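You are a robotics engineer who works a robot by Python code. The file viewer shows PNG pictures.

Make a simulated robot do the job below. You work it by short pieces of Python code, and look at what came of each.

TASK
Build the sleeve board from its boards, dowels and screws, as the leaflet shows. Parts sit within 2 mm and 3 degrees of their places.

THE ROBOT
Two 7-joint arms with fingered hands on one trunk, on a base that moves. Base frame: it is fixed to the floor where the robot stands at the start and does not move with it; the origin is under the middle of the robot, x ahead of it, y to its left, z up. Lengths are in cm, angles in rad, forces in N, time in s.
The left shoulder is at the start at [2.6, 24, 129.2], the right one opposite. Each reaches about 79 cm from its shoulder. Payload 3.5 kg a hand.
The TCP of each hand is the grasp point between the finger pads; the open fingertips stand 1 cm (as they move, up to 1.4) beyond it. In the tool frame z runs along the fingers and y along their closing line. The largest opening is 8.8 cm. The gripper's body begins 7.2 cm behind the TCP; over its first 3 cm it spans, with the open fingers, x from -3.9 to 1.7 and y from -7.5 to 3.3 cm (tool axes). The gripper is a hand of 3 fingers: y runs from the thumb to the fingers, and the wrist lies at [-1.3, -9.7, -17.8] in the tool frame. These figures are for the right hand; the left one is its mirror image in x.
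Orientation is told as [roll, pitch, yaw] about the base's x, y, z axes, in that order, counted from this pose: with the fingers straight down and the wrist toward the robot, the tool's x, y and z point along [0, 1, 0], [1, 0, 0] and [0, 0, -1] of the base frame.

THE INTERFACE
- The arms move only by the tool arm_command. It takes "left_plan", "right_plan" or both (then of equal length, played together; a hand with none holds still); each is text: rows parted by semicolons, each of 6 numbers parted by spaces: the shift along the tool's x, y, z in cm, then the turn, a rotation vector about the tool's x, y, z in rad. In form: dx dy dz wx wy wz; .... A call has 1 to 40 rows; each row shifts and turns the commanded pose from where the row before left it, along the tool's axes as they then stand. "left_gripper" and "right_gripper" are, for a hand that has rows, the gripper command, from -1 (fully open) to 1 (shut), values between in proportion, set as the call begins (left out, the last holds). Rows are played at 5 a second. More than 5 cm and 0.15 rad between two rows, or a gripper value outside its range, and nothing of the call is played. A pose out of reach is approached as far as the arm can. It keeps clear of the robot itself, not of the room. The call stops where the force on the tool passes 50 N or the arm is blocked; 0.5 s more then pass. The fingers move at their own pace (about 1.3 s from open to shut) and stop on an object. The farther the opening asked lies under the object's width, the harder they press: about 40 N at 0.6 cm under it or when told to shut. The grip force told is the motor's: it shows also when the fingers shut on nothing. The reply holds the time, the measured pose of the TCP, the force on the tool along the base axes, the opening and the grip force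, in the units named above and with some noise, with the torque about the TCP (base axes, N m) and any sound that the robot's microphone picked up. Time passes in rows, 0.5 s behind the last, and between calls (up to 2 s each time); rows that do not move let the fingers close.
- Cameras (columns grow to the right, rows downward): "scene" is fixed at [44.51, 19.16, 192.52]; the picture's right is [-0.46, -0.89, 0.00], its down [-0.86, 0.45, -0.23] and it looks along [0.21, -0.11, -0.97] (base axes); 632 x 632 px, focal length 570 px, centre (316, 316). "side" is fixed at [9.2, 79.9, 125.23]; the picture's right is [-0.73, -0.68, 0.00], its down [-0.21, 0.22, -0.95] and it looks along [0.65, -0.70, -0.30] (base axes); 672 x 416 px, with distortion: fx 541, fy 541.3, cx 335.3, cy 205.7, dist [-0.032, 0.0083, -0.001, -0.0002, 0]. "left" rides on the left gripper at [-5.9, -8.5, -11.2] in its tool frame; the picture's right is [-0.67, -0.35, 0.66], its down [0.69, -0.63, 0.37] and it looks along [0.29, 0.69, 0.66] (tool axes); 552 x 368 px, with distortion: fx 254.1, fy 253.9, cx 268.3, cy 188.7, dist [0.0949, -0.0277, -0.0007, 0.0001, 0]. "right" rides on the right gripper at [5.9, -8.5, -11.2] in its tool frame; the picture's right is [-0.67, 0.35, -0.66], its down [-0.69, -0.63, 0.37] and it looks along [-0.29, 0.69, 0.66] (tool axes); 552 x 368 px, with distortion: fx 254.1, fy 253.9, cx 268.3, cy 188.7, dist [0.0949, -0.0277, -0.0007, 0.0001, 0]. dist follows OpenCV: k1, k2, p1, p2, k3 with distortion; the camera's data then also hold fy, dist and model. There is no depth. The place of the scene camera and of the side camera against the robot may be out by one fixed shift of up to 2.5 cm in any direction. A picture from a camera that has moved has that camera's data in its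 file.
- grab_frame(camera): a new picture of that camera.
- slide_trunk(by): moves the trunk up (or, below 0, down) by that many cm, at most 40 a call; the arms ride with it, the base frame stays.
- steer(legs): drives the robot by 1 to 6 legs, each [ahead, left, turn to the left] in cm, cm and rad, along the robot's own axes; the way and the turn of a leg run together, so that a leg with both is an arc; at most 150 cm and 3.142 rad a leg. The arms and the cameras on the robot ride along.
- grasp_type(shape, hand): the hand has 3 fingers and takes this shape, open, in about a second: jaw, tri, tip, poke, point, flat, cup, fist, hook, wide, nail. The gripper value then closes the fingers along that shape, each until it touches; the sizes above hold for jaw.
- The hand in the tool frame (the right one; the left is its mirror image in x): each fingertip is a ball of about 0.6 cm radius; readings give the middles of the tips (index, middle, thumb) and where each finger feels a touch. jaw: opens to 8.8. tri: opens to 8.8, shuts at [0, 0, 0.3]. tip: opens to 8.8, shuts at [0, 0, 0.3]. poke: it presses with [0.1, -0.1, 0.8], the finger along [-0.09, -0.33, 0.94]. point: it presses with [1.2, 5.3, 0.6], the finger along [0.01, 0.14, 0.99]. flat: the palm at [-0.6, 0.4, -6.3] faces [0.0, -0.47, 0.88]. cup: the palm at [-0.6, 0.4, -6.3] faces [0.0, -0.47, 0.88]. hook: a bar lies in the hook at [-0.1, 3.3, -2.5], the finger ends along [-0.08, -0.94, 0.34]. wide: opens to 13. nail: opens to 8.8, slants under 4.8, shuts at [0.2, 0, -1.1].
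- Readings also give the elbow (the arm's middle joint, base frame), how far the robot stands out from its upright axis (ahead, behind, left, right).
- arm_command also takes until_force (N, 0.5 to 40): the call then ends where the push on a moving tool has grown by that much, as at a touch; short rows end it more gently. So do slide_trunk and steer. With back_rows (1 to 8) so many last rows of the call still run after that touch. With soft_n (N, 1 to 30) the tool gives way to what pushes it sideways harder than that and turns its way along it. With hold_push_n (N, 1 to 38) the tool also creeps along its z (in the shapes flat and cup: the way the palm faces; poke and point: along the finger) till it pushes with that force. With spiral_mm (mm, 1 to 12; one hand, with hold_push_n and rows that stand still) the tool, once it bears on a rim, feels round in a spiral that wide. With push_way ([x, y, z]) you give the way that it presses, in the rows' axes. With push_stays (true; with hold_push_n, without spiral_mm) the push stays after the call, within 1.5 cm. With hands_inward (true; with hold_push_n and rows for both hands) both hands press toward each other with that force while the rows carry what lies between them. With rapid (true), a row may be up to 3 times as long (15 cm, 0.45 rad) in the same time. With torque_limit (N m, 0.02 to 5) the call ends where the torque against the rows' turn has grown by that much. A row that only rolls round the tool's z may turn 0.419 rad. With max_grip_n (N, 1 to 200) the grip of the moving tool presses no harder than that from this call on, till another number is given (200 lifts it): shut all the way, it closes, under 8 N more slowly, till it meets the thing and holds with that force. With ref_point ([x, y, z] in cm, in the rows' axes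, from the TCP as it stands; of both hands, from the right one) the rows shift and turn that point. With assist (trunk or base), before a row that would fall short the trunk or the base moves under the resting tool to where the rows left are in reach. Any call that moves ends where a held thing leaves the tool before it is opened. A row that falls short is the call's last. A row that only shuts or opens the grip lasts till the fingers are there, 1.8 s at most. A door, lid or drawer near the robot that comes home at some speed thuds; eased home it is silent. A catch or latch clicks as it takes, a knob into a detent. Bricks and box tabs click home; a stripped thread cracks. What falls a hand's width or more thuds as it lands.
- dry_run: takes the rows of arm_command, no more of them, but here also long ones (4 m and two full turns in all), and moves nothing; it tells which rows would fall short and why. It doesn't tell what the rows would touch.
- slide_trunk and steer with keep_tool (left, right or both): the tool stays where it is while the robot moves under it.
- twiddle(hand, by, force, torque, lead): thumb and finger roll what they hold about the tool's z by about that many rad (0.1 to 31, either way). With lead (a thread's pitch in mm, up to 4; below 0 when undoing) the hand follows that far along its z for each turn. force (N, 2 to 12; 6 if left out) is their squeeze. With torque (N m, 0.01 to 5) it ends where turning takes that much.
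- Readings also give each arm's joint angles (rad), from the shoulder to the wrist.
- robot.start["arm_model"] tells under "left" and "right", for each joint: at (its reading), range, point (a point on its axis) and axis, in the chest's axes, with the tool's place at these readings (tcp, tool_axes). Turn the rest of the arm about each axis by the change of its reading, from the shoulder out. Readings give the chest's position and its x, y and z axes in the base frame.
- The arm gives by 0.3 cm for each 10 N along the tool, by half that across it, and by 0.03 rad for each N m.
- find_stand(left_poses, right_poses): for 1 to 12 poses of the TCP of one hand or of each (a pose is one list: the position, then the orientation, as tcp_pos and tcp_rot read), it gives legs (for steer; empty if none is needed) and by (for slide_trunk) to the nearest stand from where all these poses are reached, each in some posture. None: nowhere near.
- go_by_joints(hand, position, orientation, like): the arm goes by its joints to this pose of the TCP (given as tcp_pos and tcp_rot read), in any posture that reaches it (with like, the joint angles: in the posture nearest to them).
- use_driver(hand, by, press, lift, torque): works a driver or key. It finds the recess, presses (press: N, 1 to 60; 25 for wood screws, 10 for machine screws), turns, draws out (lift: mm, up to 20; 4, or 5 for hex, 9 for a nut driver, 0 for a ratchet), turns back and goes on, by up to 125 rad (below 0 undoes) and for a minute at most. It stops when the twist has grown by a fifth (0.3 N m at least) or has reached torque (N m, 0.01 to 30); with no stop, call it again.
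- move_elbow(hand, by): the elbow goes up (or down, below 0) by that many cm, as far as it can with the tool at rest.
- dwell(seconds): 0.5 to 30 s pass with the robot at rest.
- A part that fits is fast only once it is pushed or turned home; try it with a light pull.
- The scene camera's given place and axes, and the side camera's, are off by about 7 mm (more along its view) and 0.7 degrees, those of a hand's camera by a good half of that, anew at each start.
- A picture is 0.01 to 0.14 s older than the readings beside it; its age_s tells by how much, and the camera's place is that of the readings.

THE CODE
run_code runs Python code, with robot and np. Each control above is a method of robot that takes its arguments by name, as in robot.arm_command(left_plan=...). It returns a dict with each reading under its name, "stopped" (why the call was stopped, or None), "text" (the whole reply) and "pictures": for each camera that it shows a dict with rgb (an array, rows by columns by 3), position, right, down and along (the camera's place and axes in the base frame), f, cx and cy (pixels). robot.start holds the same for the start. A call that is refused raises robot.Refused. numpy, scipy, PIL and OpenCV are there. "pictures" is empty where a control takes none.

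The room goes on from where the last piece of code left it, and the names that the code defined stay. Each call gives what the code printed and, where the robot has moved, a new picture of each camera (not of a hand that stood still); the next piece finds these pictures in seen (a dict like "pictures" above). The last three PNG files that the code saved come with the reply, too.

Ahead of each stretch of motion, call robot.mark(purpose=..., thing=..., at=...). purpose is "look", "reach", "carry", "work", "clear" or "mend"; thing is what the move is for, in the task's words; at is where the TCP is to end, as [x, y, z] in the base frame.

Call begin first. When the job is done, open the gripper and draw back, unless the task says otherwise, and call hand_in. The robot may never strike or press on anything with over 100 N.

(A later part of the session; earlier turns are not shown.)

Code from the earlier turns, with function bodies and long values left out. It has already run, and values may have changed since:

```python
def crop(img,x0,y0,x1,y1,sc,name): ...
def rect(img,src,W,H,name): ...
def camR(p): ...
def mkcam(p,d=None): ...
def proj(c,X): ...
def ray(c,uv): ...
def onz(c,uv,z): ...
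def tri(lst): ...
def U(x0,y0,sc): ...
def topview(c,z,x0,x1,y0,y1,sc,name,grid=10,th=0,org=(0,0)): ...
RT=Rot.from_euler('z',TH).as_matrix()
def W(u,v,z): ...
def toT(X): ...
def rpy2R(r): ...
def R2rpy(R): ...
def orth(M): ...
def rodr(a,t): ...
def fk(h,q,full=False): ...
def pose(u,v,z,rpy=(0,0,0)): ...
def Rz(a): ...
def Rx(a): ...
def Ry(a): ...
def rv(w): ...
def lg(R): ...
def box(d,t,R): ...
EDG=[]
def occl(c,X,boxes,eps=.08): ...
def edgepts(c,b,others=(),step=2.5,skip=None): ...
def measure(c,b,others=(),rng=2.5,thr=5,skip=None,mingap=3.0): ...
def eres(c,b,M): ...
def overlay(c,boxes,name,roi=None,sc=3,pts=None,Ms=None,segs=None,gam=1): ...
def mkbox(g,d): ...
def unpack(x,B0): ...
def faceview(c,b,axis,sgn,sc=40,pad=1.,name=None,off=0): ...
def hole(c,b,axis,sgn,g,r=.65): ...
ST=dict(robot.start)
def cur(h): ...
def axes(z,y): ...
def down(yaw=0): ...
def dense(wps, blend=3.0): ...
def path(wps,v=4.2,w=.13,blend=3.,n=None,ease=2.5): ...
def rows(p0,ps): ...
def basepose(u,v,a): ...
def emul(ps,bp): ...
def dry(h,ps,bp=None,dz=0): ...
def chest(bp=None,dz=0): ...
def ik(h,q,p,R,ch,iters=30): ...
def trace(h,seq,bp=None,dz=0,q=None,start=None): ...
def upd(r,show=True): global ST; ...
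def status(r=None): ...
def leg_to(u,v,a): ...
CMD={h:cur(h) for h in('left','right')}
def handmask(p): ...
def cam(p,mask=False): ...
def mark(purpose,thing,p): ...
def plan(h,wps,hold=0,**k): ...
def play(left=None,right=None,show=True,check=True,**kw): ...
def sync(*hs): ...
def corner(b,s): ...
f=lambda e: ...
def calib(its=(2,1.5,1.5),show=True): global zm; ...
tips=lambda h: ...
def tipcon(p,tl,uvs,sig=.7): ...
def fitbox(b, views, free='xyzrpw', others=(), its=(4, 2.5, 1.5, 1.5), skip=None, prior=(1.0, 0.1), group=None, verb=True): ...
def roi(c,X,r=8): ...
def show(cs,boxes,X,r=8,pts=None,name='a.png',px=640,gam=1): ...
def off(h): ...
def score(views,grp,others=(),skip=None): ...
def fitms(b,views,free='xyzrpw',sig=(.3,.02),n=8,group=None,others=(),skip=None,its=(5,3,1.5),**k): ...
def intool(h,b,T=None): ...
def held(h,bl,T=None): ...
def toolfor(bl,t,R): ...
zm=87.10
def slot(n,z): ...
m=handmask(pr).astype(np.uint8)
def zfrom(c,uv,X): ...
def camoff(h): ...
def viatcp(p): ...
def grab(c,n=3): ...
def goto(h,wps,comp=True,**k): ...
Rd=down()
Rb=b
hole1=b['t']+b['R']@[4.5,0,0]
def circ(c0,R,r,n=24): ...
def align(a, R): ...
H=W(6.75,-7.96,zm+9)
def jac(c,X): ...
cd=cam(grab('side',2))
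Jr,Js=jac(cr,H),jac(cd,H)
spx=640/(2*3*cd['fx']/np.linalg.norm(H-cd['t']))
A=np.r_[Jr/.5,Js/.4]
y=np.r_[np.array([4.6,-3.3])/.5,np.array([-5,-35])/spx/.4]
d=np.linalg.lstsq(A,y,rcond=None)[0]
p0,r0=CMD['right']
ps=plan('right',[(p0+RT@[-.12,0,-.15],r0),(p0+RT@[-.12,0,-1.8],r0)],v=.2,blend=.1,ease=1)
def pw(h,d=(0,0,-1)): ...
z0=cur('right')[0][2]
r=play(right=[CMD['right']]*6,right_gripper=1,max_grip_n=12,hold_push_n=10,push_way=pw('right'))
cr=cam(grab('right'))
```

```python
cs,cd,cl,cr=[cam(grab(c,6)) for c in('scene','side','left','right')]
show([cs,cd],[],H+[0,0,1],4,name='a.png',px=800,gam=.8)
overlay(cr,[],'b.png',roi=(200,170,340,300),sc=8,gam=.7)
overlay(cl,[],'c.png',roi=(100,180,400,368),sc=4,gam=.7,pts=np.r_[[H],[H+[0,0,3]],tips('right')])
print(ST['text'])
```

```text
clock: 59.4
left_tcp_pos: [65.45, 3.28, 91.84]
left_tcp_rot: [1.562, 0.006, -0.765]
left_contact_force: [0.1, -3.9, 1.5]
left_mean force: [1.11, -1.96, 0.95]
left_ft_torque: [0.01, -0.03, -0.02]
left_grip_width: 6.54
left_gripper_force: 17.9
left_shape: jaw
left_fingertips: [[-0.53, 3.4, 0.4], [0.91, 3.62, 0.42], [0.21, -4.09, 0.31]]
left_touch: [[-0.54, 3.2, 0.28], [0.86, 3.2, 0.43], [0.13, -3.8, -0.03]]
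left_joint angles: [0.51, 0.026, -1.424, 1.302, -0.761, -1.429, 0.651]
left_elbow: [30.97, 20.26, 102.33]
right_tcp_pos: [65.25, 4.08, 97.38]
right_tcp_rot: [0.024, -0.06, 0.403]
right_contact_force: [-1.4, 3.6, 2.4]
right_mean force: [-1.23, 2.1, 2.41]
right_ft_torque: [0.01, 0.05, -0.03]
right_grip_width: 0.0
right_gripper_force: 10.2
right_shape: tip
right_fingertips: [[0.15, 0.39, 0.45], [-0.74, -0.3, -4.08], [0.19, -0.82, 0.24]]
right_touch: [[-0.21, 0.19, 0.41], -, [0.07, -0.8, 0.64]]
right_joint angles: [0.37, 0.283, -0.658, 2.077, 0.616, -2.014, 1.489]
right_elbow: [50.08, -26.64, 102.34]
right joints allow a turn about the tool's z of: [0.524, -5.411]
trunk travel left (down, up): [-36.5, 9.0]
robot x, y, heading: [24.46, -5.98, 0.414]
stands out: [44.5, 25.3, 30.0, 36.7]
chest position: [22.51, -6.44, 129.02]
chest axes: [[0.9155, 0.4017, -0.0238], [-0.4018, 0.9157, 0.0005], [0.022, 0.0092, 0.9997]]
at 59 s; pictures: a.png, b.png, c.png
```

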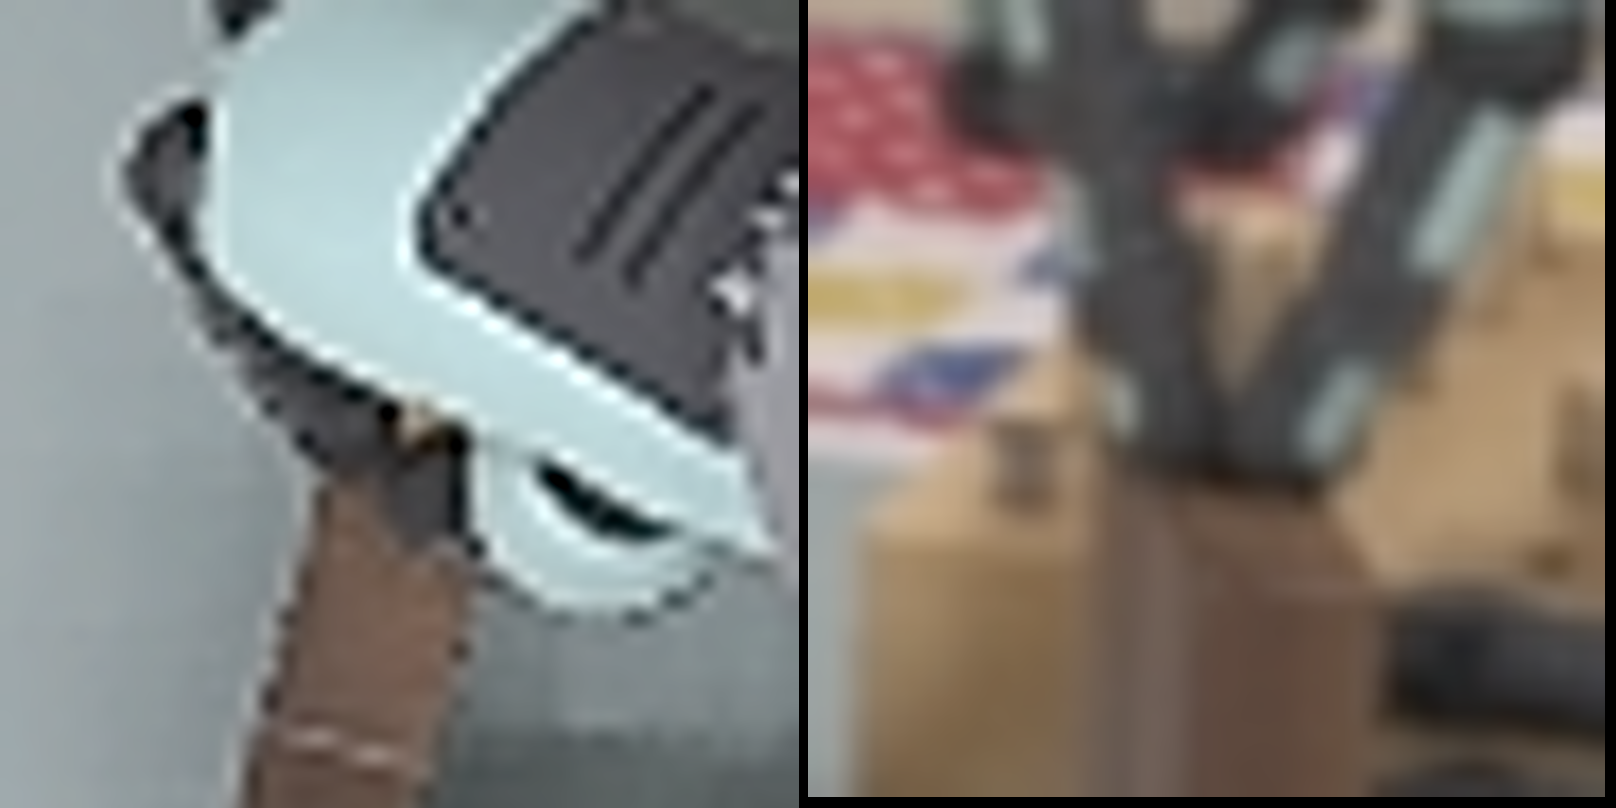

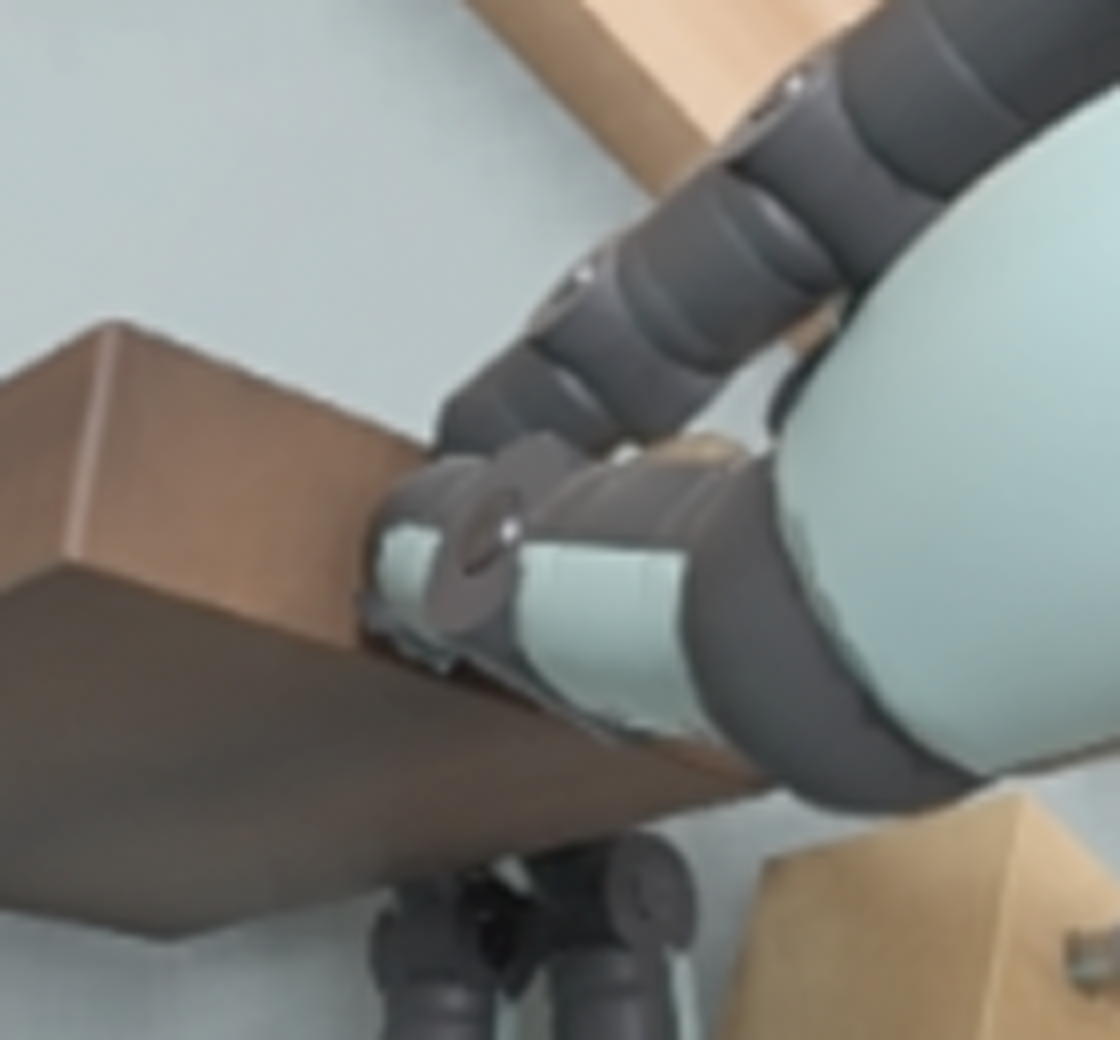

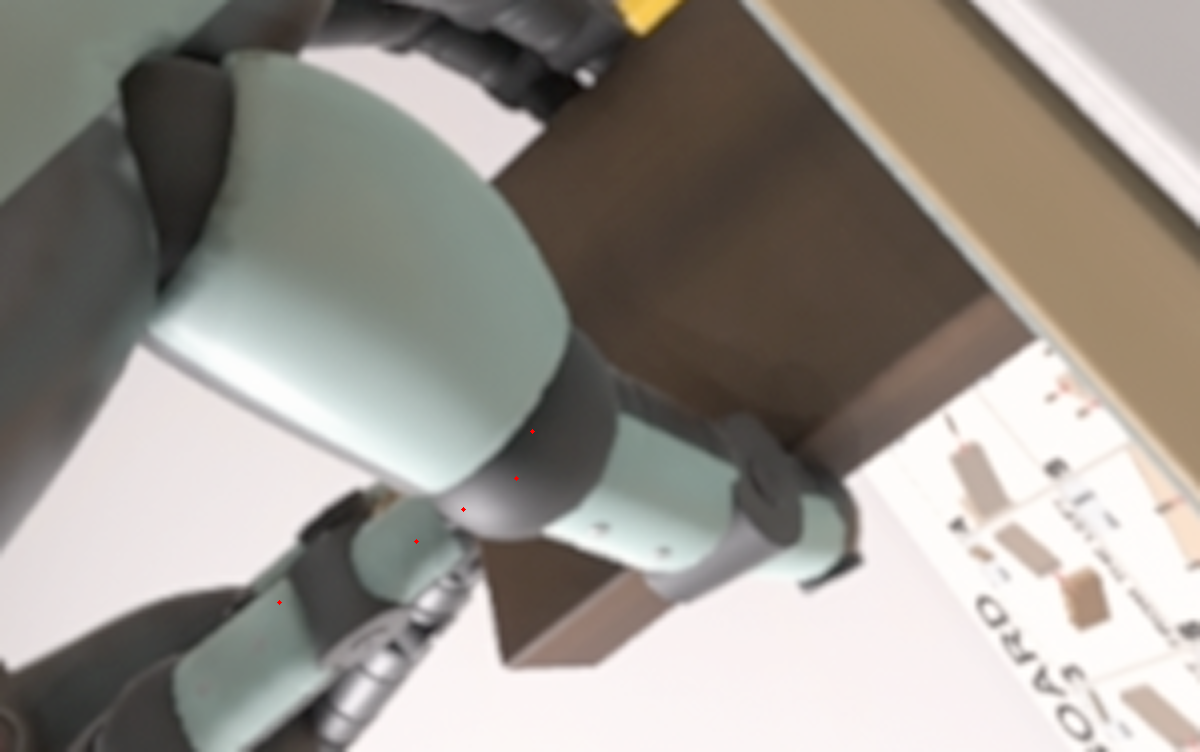

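```python
cr['mask']=m>0
b=fitms(box(Rb['d'],Rb['t']*[1,1,0]+[0,0,zm+4.5],Rb['R']),[cr,cs,cd],'xyrpw',sig=(.15,.01),n=4,its=(4,2,1.5)); print(RT.T@b['R'])
Hn=b['t']+b['R']@[4.5,0,0]; print(toT(Hn), (Hn-cur('right')[0])@cur('right')[1])
pp=np.r_[circ(Hn,np.eye(3),.4),circ(Hn+[0,0,2.75],np.eye(3),.4)]
overlay(cr,[b],'b.png',roi=(200,170,340,300),sc=8,gam=.7,pts=pp);show([cs,cd],[b],H+[0,0,1],4,name='a.png',px=800,gam=.8,pts=pp)
```

```text
fit [ 6.663 -8.077 91.613] moved [ 0.008 -0.015 -0.004 -0.002 -0.001] sd [0.004 0.005 0.001 0.001 0.002] [(133, 0.16), (58, 0.16), (98, 0.28)]
  score 203 total move [-0.066 -0.132  0.   ] [ 0.041 -0.027 -0.002]
[[-0.02  -0.403 -0.915]
 [-0.041  0.915 -0.402]
 [ 0.999  0.03  -0.035]]
[ 6.574 -8.264 96.109] [-0.501 -0.024  1.26 ]
at 59 s; pictures: b.png, a.png
```

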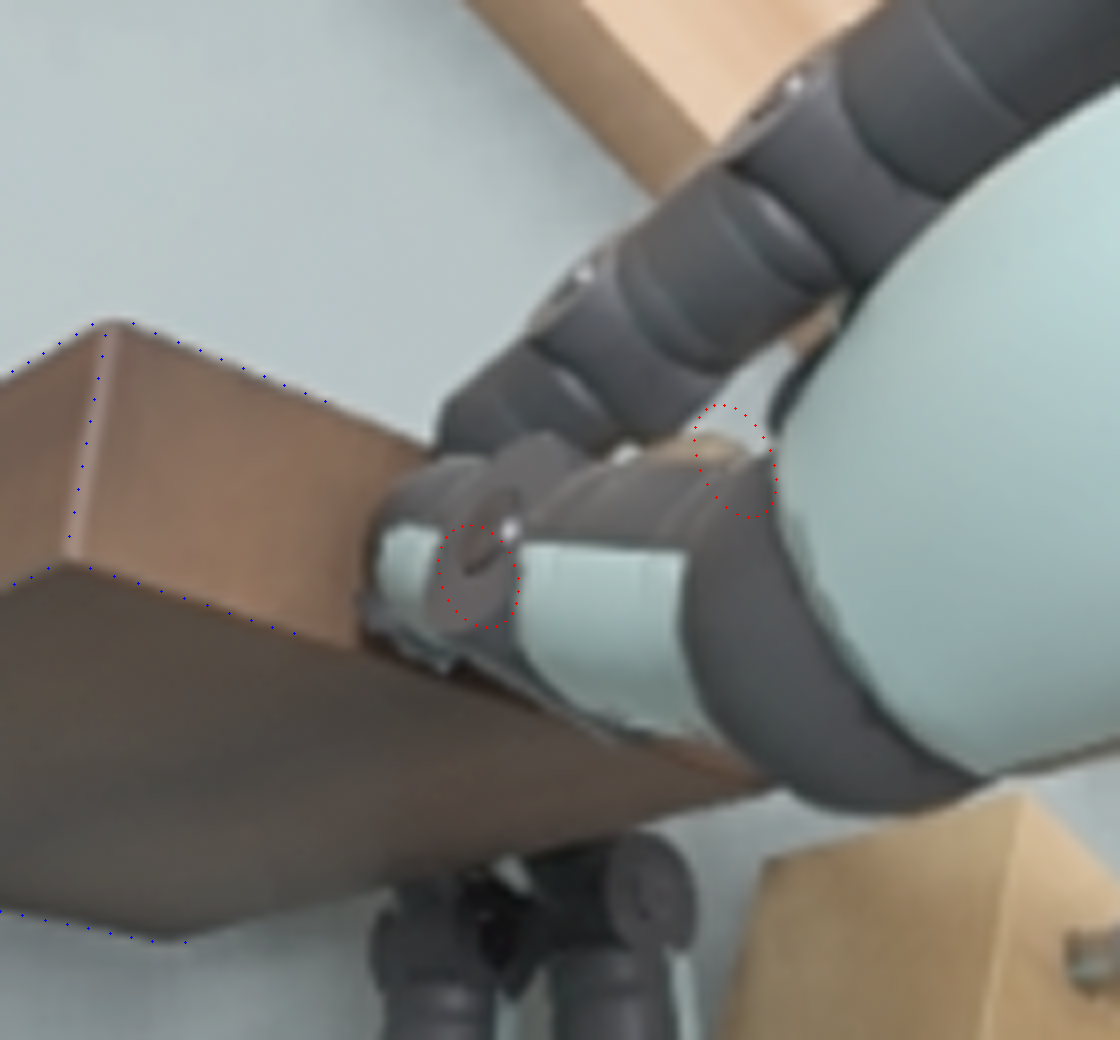

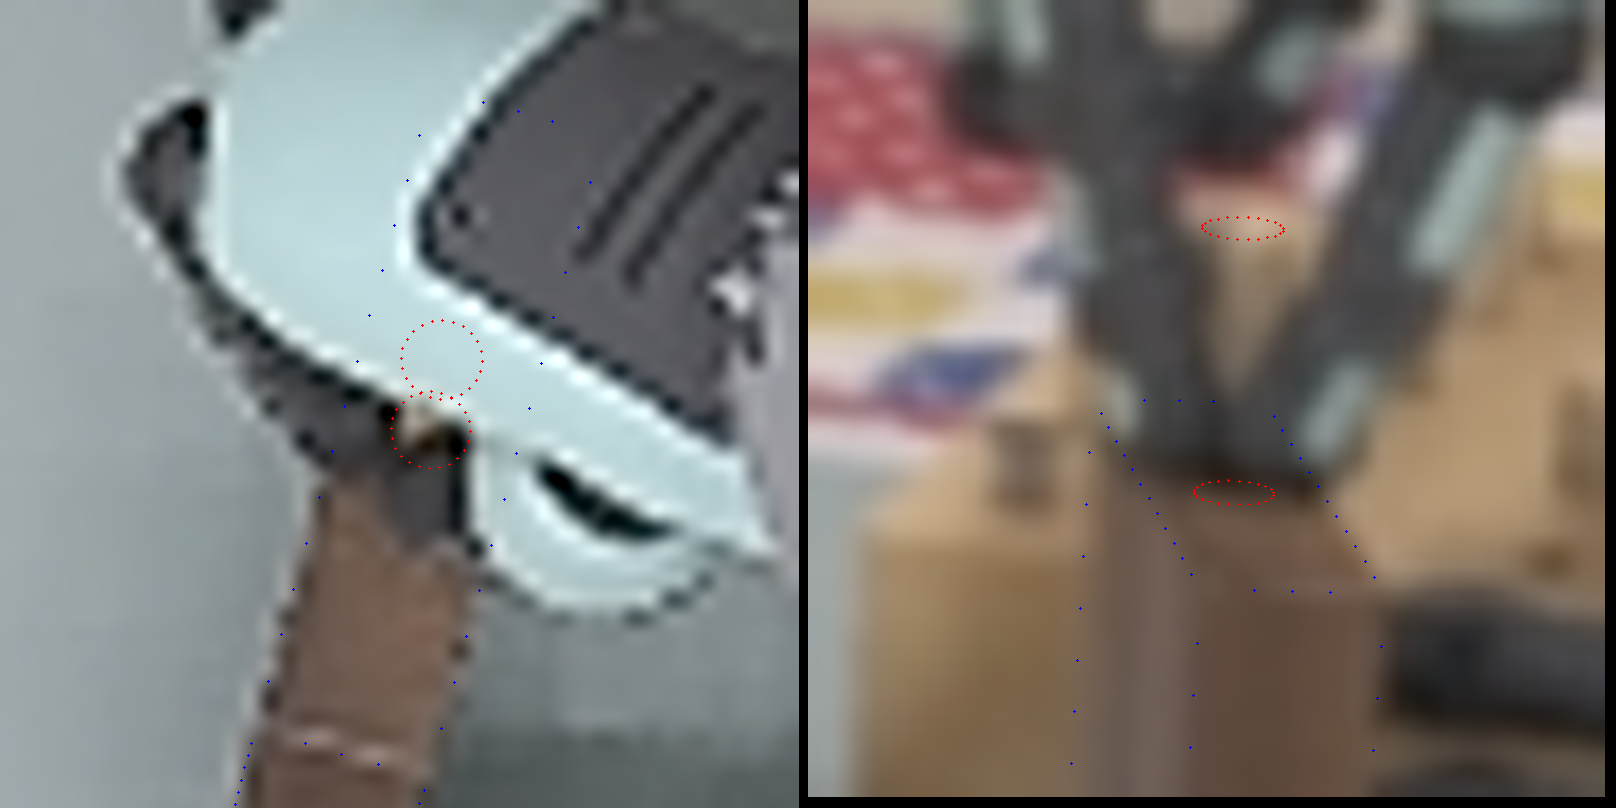

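```python
mark('work','dowel into the rail',H+[0,0,2])
p0,r0=CMD['right']
play(right=[CMD['right']],right_gripper=.62,show=False)
pg=H+[0,0,2.8+1.0+.5]
r=play(right=goto('right',[(cur('right')[0]+[0,0,1.5],r0),(pg,Rd)],v=1.2,blend=.8,ease=1)); print(ST['right_fingertips'])
cs,cd,cr=[cam(grab(c,4)) for c in('scene','side','right')]; cr['mask']=m>0
b=fitms(box(Rb['d'],Rb['t']*[1,1,0]+[0,0,zm+4.5],Rb['R']),[cr,cs,cd],'xyrpw',sig=(.15,.01),n=3,its=(4,2,1.5)); print(RT.T@b['R'])
Hn=b['t']+b['R']@[4.5,0,0]; print(toT(Hn), (Hn-cur('right')[0])@cur('right')[1])
pp=np.r_[circ(Hn,np.eye(3),.4),circ(Hn+[0,0,2.7],np.eye(3),.4)]
overlay(cr,[b],'b.png',roi=(180,180,310,300),sc=8,gam=.7,pts=pp);show([cs,cd],[b],H+[0,0,1],4,name='a.png',px=700,gam=.8,pts=pp)
```

```text
L [ 6.422 -8.587 91.71 ] dcmd [ 0.058 -0.144 -0.12 ] [ 0.001  0.    -0.   ] F [1.1 0.3 0.9] M [-0.02 -0.02 -0.01] w 6.52 18.2
R [  6.544  -8.172 100.19 ] dcmd [-0.179 -0.201 -0.183] [-0.005 -0.002  0.003] F [ 0.7  0.  -0.6] M [-0.01  0.02 -0.01] w 1.5 0.1
  > left_touch: [[-0.5, 3.19, 0.34], [0.97, 3.19, 0.41], [0.02, -3.82, 0.02]]
  > right joints allow a turn about the tool's z of: [0.524, -5.585]
[[-0.03, 1.36, 0.45], [-0.74, -0.3, -4.08], [0.0, -1.48, 0.27]]
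 fit [ 6.721 -8.04  91.613] moved [ 0.001 -0.001  0.001  0.    -0.   ] sd [0.006 0.005 0.002 0.002 0.001] [(105, 0.33), (60, 0.15), (94, 0.21)]
  score 163 total move [-0.007 -0.095  0.   ] [ 0.043  0.023 -0.014]
[[ 0.03  -0.391 -0.92 ]
 [-0.043  0.919 -0.392]
 [ 0.999  0.052  0.01 ]]
[ 6.856 -8.236 96.107] [-0.049  0.303  4.084]
at 62 s; pictures: scene, right, side, b.png, a.png
```

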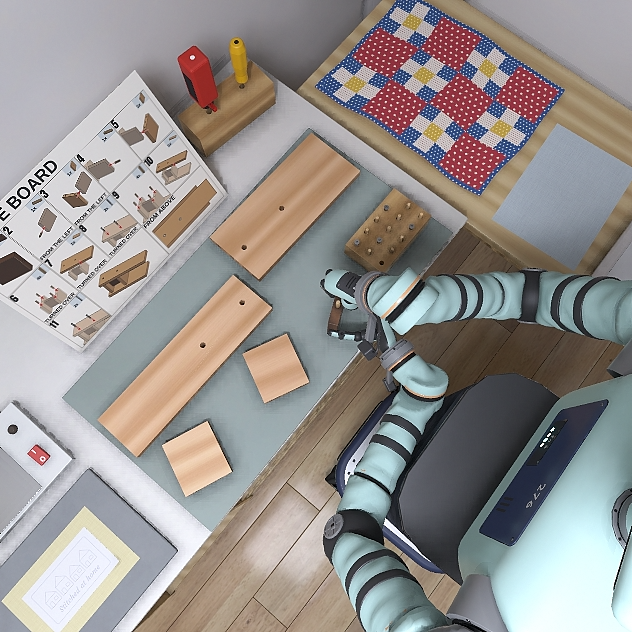

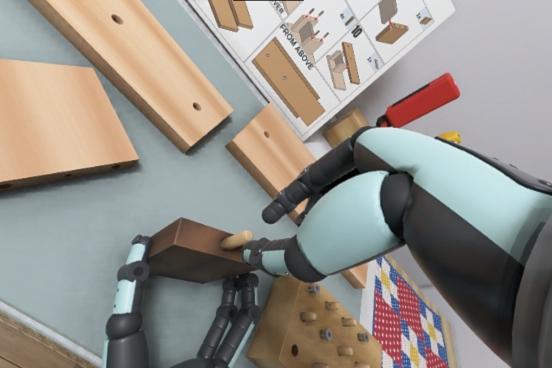

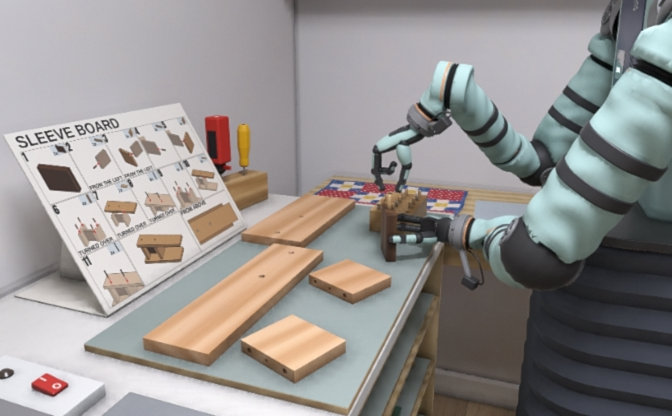

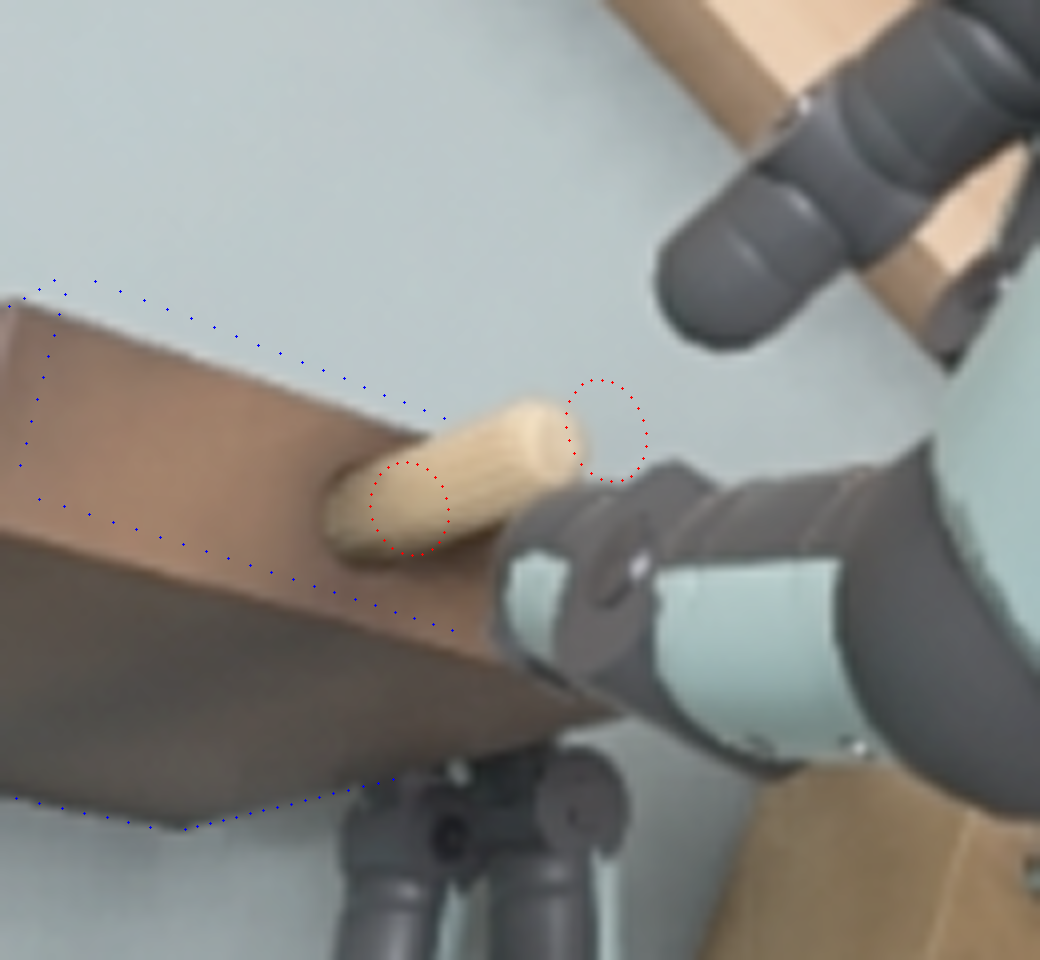

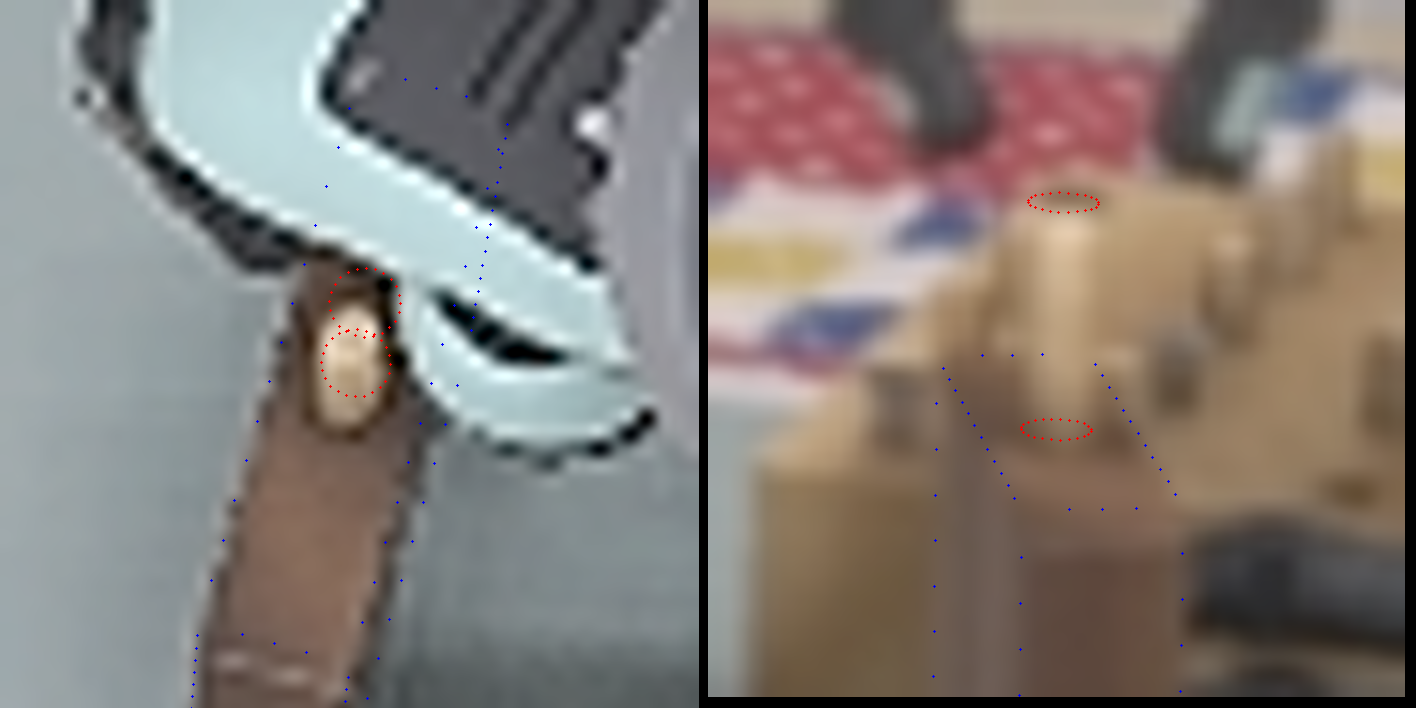

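```python
b=fitms(Rb,[cr,cs,cd],'xyzrpw',sig=(.15,.01),n=6,its=(4,2,1.5)); print(RT.T@b['R'])
Hn=b['t']+b['R']@[4.5,0,0]; print('hole',toT(Hn))
top=onz(cr,[(180+556/8,180+444/8)],96.1+2.5)[0]; base=onz(cr,[(180+365/8,180+518/8)],96.1)[0]; print(toT(top),toT(base),zfrom(cr,(180+556/8,180+444/8),base))
tgt=(top+base)/2; tgt[2]=96.1+2.5+1.3
r=play(right=goto('right',[(tgt-Rd@[.05,-.05,0],Rd)],n=3),right_gripper=1,max_grip_n=15); print(ST['right_fingertips'])
overlay(cam(grab('right')),[],'b.png',roi=(200,190,310,280),sc=8,gam=.7);show([cam(grab('side',4))],[],H+[0,0,1],4,name='a.png',px=600,gam=.8)
```

```text
fit [ 6.694 -8.057 91.267] moved [ 0.006 -0.003 -0.015  0.     0.    -0.   ] sd [0.007 0.005 0.018 0.001 0.001 0.001] [(151, 0.06), (59, 0.59), (89, 0.41)]
  score 199 total move [-0.035 -0.111 -0.202] [ 0.    -0.005  0.005]
[[ 0.003 -0.408 -0.913]
 [-0.     0.913 -0.408]
 [ 1.     0.001  0.002]]
hole [ 6.705 -8.058 95.767]
[ 6.584 -8.002 98.6  ] [ 6.503 -7.927 96.1  ] (np.float64(2.6268014624843548), np.float64(0.01931683913660118))
L [ 6.43  -8.569 91.7  ] dcmd [ 0.066 -0.126 -0.13 ] [ 0.001  0.    -0.   ] F [ 1.4 -0.   2. ] M [-0.02  0.02  0.01] w 6.52 18.0
R [  6.843  -8.006 100.   ] dcmd [ 0.07  -0.192 -0.083] [-0.003  0.004 -0.002] F [ 0.1 -0.4  0.1] M [ 0.02  0.   -0.01] w 0.0 15.3
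  > left_touch: [[-0.41, 3.19, 0.33], [0.96, 3.26, 0.36], [0.02, -3.8, -0.04]]
  > right joints allow a turn about the tool's z of: [0.524, -5.585]
[[0.23, 0.39, 0.42], [-0.74, -0.3, -4.08], [-0.02, -0.49, 0.08]]
at 64 s; pictures: scene, right, side, b.png, a.png
```

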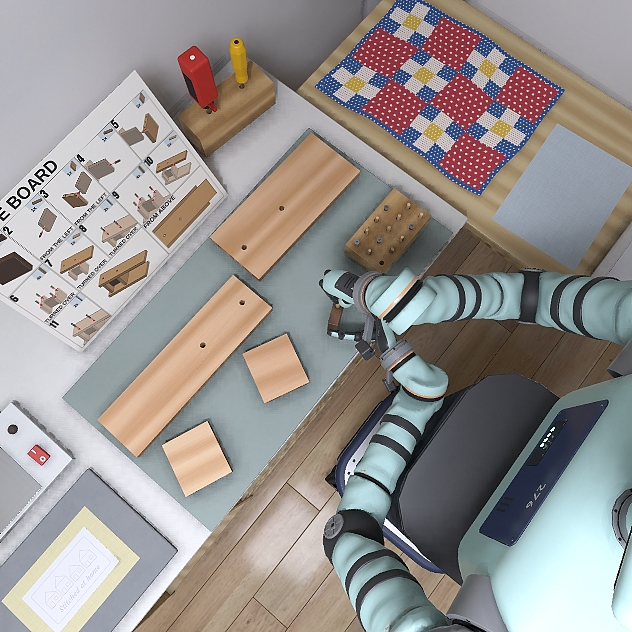

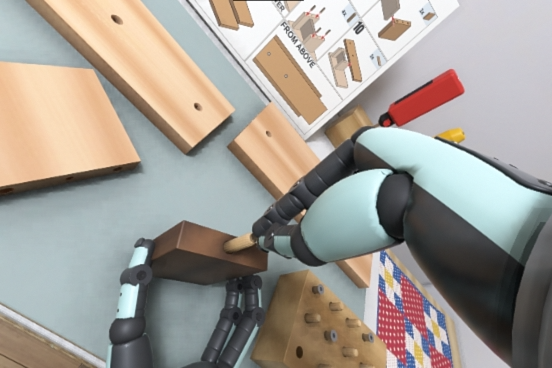

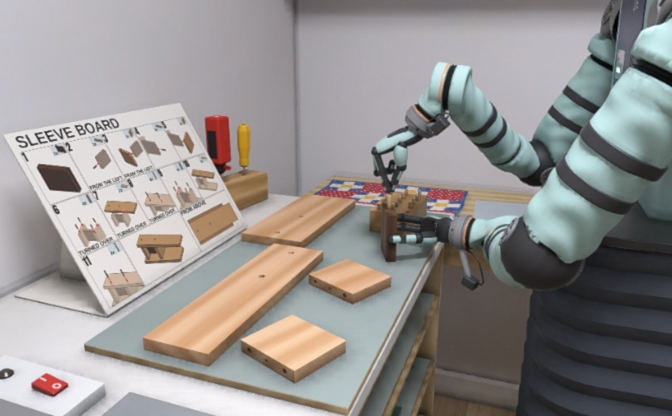

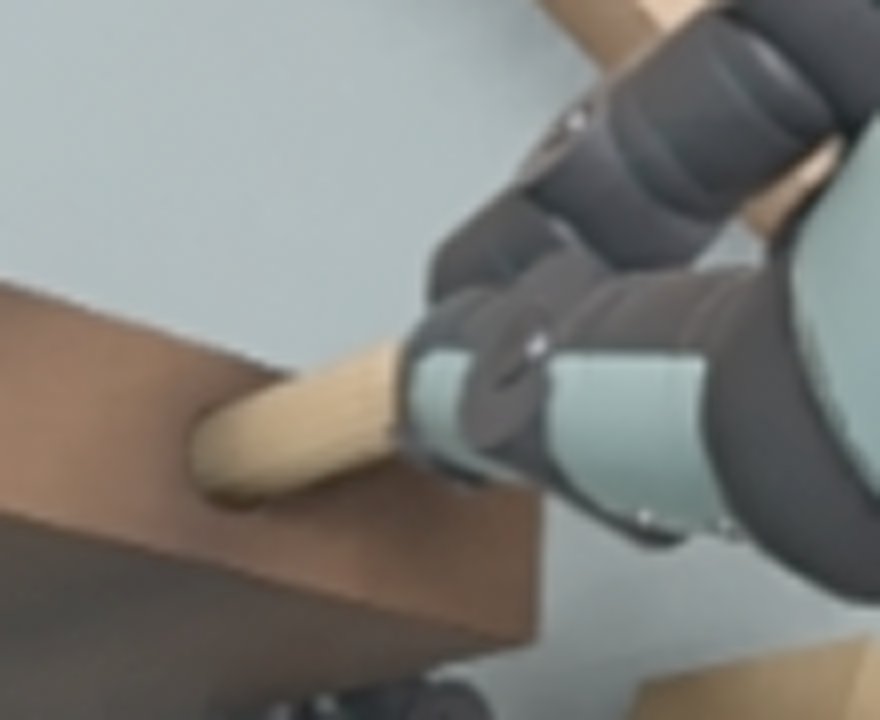

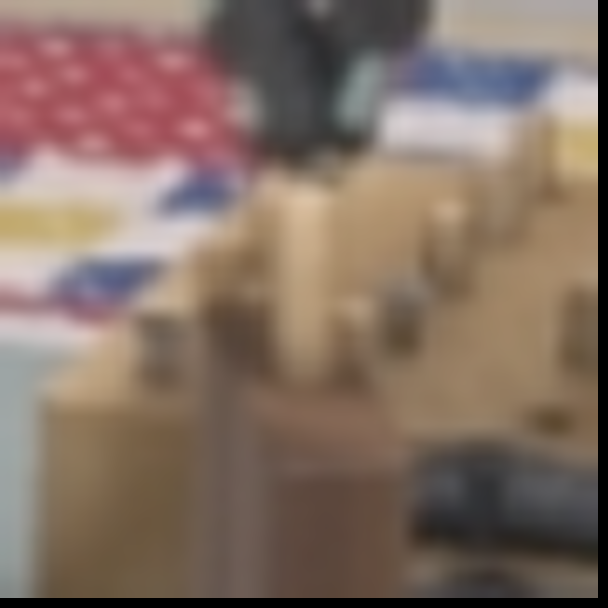

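```python
z0=cur('right')[0][2]
p0,r0=CMD['right']
r=play(right=plan('right',[(p0+[0,0,-2.6],r0)],v=.25,ease=1),until_force=18); print(ST['right_fingertips'],'went',z0-cur('right')[0][2])
def resync(h):
    # after a stop only the height of the commanded pose is in doubt
    p,R=CMD[h]; p=p.copy(); p[2]=cur(h)[0][2]; CMD[h]=(p,R)
if r['stopped']: resync('right')
overlay(cam(grab('right')),[],'b.png',roi=(200,190,310,280),sc=8,gam=.7);show([cam(grab('side',4))],[],H+[0,0,1],4,name='a.png',px=600,gam=.8)
```

```text
L [ 6.374 -8.469 91.84 ] dcmd [ 0.011 -0.026  0.01 ] [ 0.001 -0.004  0.001] F [-1.8 -0.6  0.5] M [-0.07 -0.1  -0.01] w 6.49 18.3
R [ 6.795 -7.811 97.45 ] dcmd [ 0.022  0.002 -0.033] [-0.003  0.004 -0.002] F [1.  1.4 2.5] M [ 0.02  0.   -0.01] w 0.0 8.9
  > left_touch: [[-0.39, 3.1, 0.41], [0.97, 3.09, 0.26], [0.07, -3.89, -0.03]]
  > right joints allow a turn about the tool's z of: [0.524, -5.411]
[[0.32, -0.6, 0.02], [-0.66, -0.28, -4.25], [-0.61, 0.41, -0.03]] went 2.549999999999997
at 67 s; pictures: scene, right, side, b.png, a.png
```

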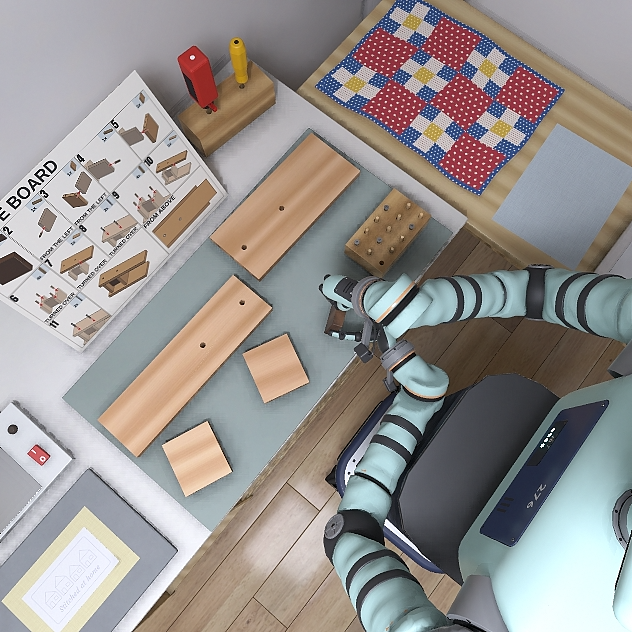

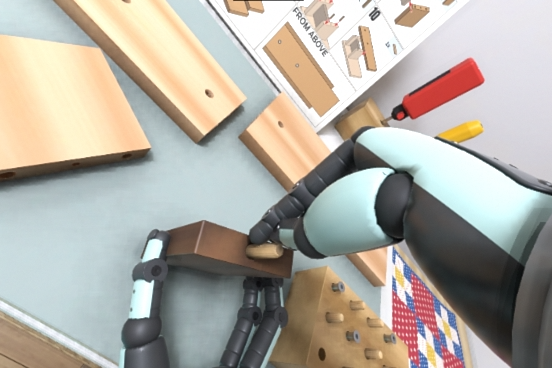

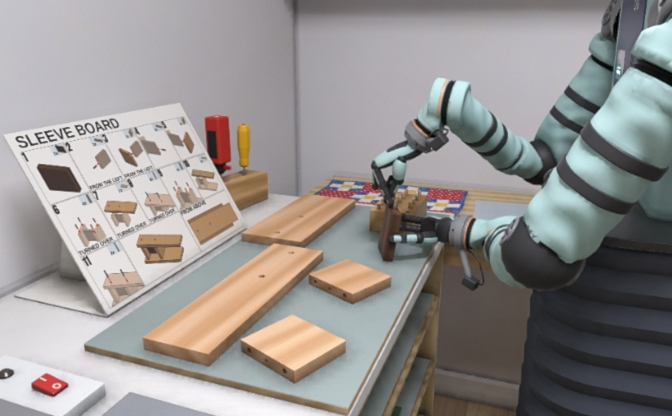

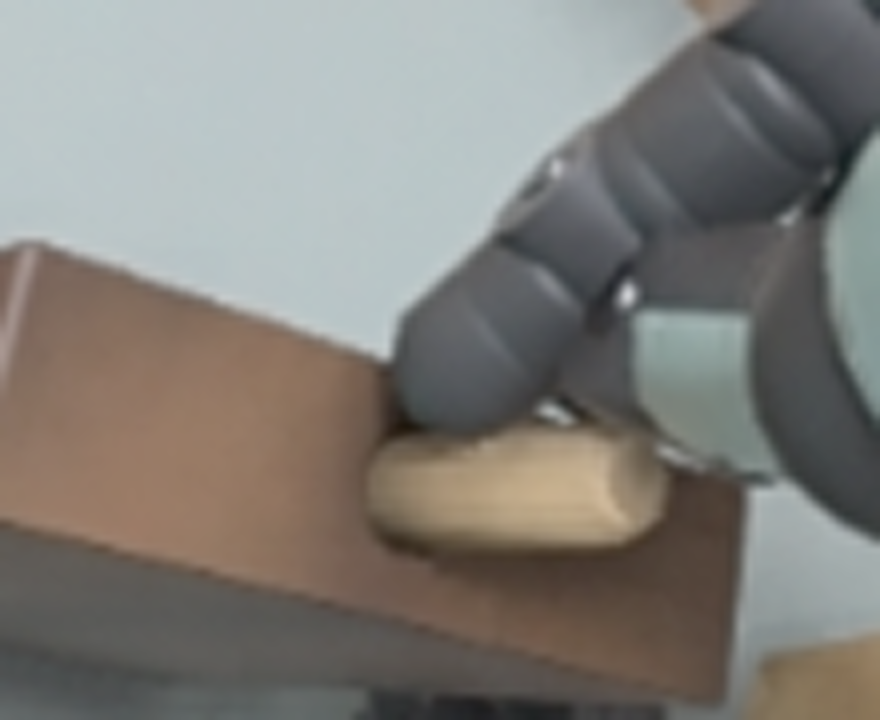

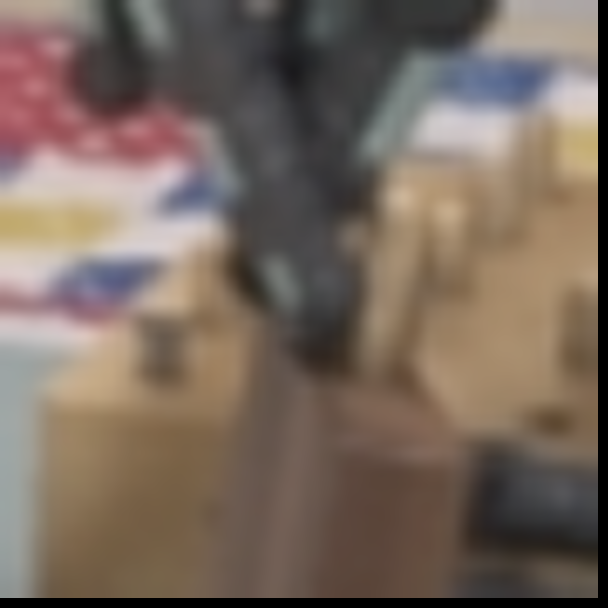

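```python
BEV=.09
def bevoff(c,b,l,ei):
    ax_,a,s1,bb,s2=EDG[ei]; r=b.get('bev',BEV); O=(c['t']-b['t'])@b['R']; X=l*b['d']
    o=np.zeros_like(X); o[:,a]=-s1*r; o[:,bb]=-s2*r
    v1=s1*O[a]>b['d'][a]/2; v2=s2*O[bb]>b['d'][bb]/2; n=np.zeros_like(X)
    if v1 and v2: n[:,a]=s1*.707; n[:,bb]=s2*.707
    else:
        D=X-O; n[:,a]=-D[:,bb]; n[:,bb]=D[:,a]; n/=np.linalg.norm(n,axis=1,keepdims=True); n*=np.sign(n[:,a]*s1+n[:,bb]*s2)[:,None]
    return o+r*n
_measure=measure
def measure(c,b,others=(),**k):
    M=_measure(c,b,others,**k); M['o']=np.zeros_like(M['l'])
    for ei in set(M['e']): s=M['e']==ei; M['o'][s]=bevoff(c,b,M['l'][s],ei)
    return M
def eres(c,b,M):
    if len(M['l'])==0: return np.zeros(0)
    return ((proj(c,b['t']+(M['l']*b['d']+M['o'])@b['R'].T)-M['m'])*M['n']).sum(1)*M['w']
PK=np.array([.1,-.1,.8]); PKa=np.array([-.09,-.33,.94]); Rp=align(PKa,Rd)
mark('mend','dowel into the rail',H+[0,0,5])
p0,r0=CMD['right']
play(right=plan('right',[(p0+[0,0,3],r0),(H+[0,0,5.5]-Rp@PK,Rp)],v=1.5,blend=1),right_gripper=.7,show=False)
r=upd(robot.grasp_type(shape='poke',hand='right')); print(ST['right_fingertips'])
cs,cd,cr,cl=[cam(grab(c,4)) for c in('scene','side','right','left')]
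show([cs,cd,cr],[],H,7,name='a.png',px=600,gam=.8)
```

```text
L [ 6.485 -8.44  91.82 ] dcmd [ 0.121  0.003 -0.01 ] [ 0.002 -0.001  0.001] F [-0.2  1.6  1.9] M [-0.08 -0.02  0.01] w 6.45 18.0
R [  6.597  -8.303 102.29 ] dcmd [ 0.015 -0.17  -0.099] [-0.008  0.001 -0.001] F [0.6 0.3 0.4] M [-0.01 -0.01  0.01] w 0.01 0.1
  > left_touch: [[-0.33, 3.11, 0.41], [0.89, 3.08, 0.25], [0.0, -3.87, -0.03]]
[[0.03, 0.32, 0.31], [-0.8, -0.2, -3.81], [0.85, 0.2, -3.23]]
at 71 s; pictures: scene, right, side, a.png
```

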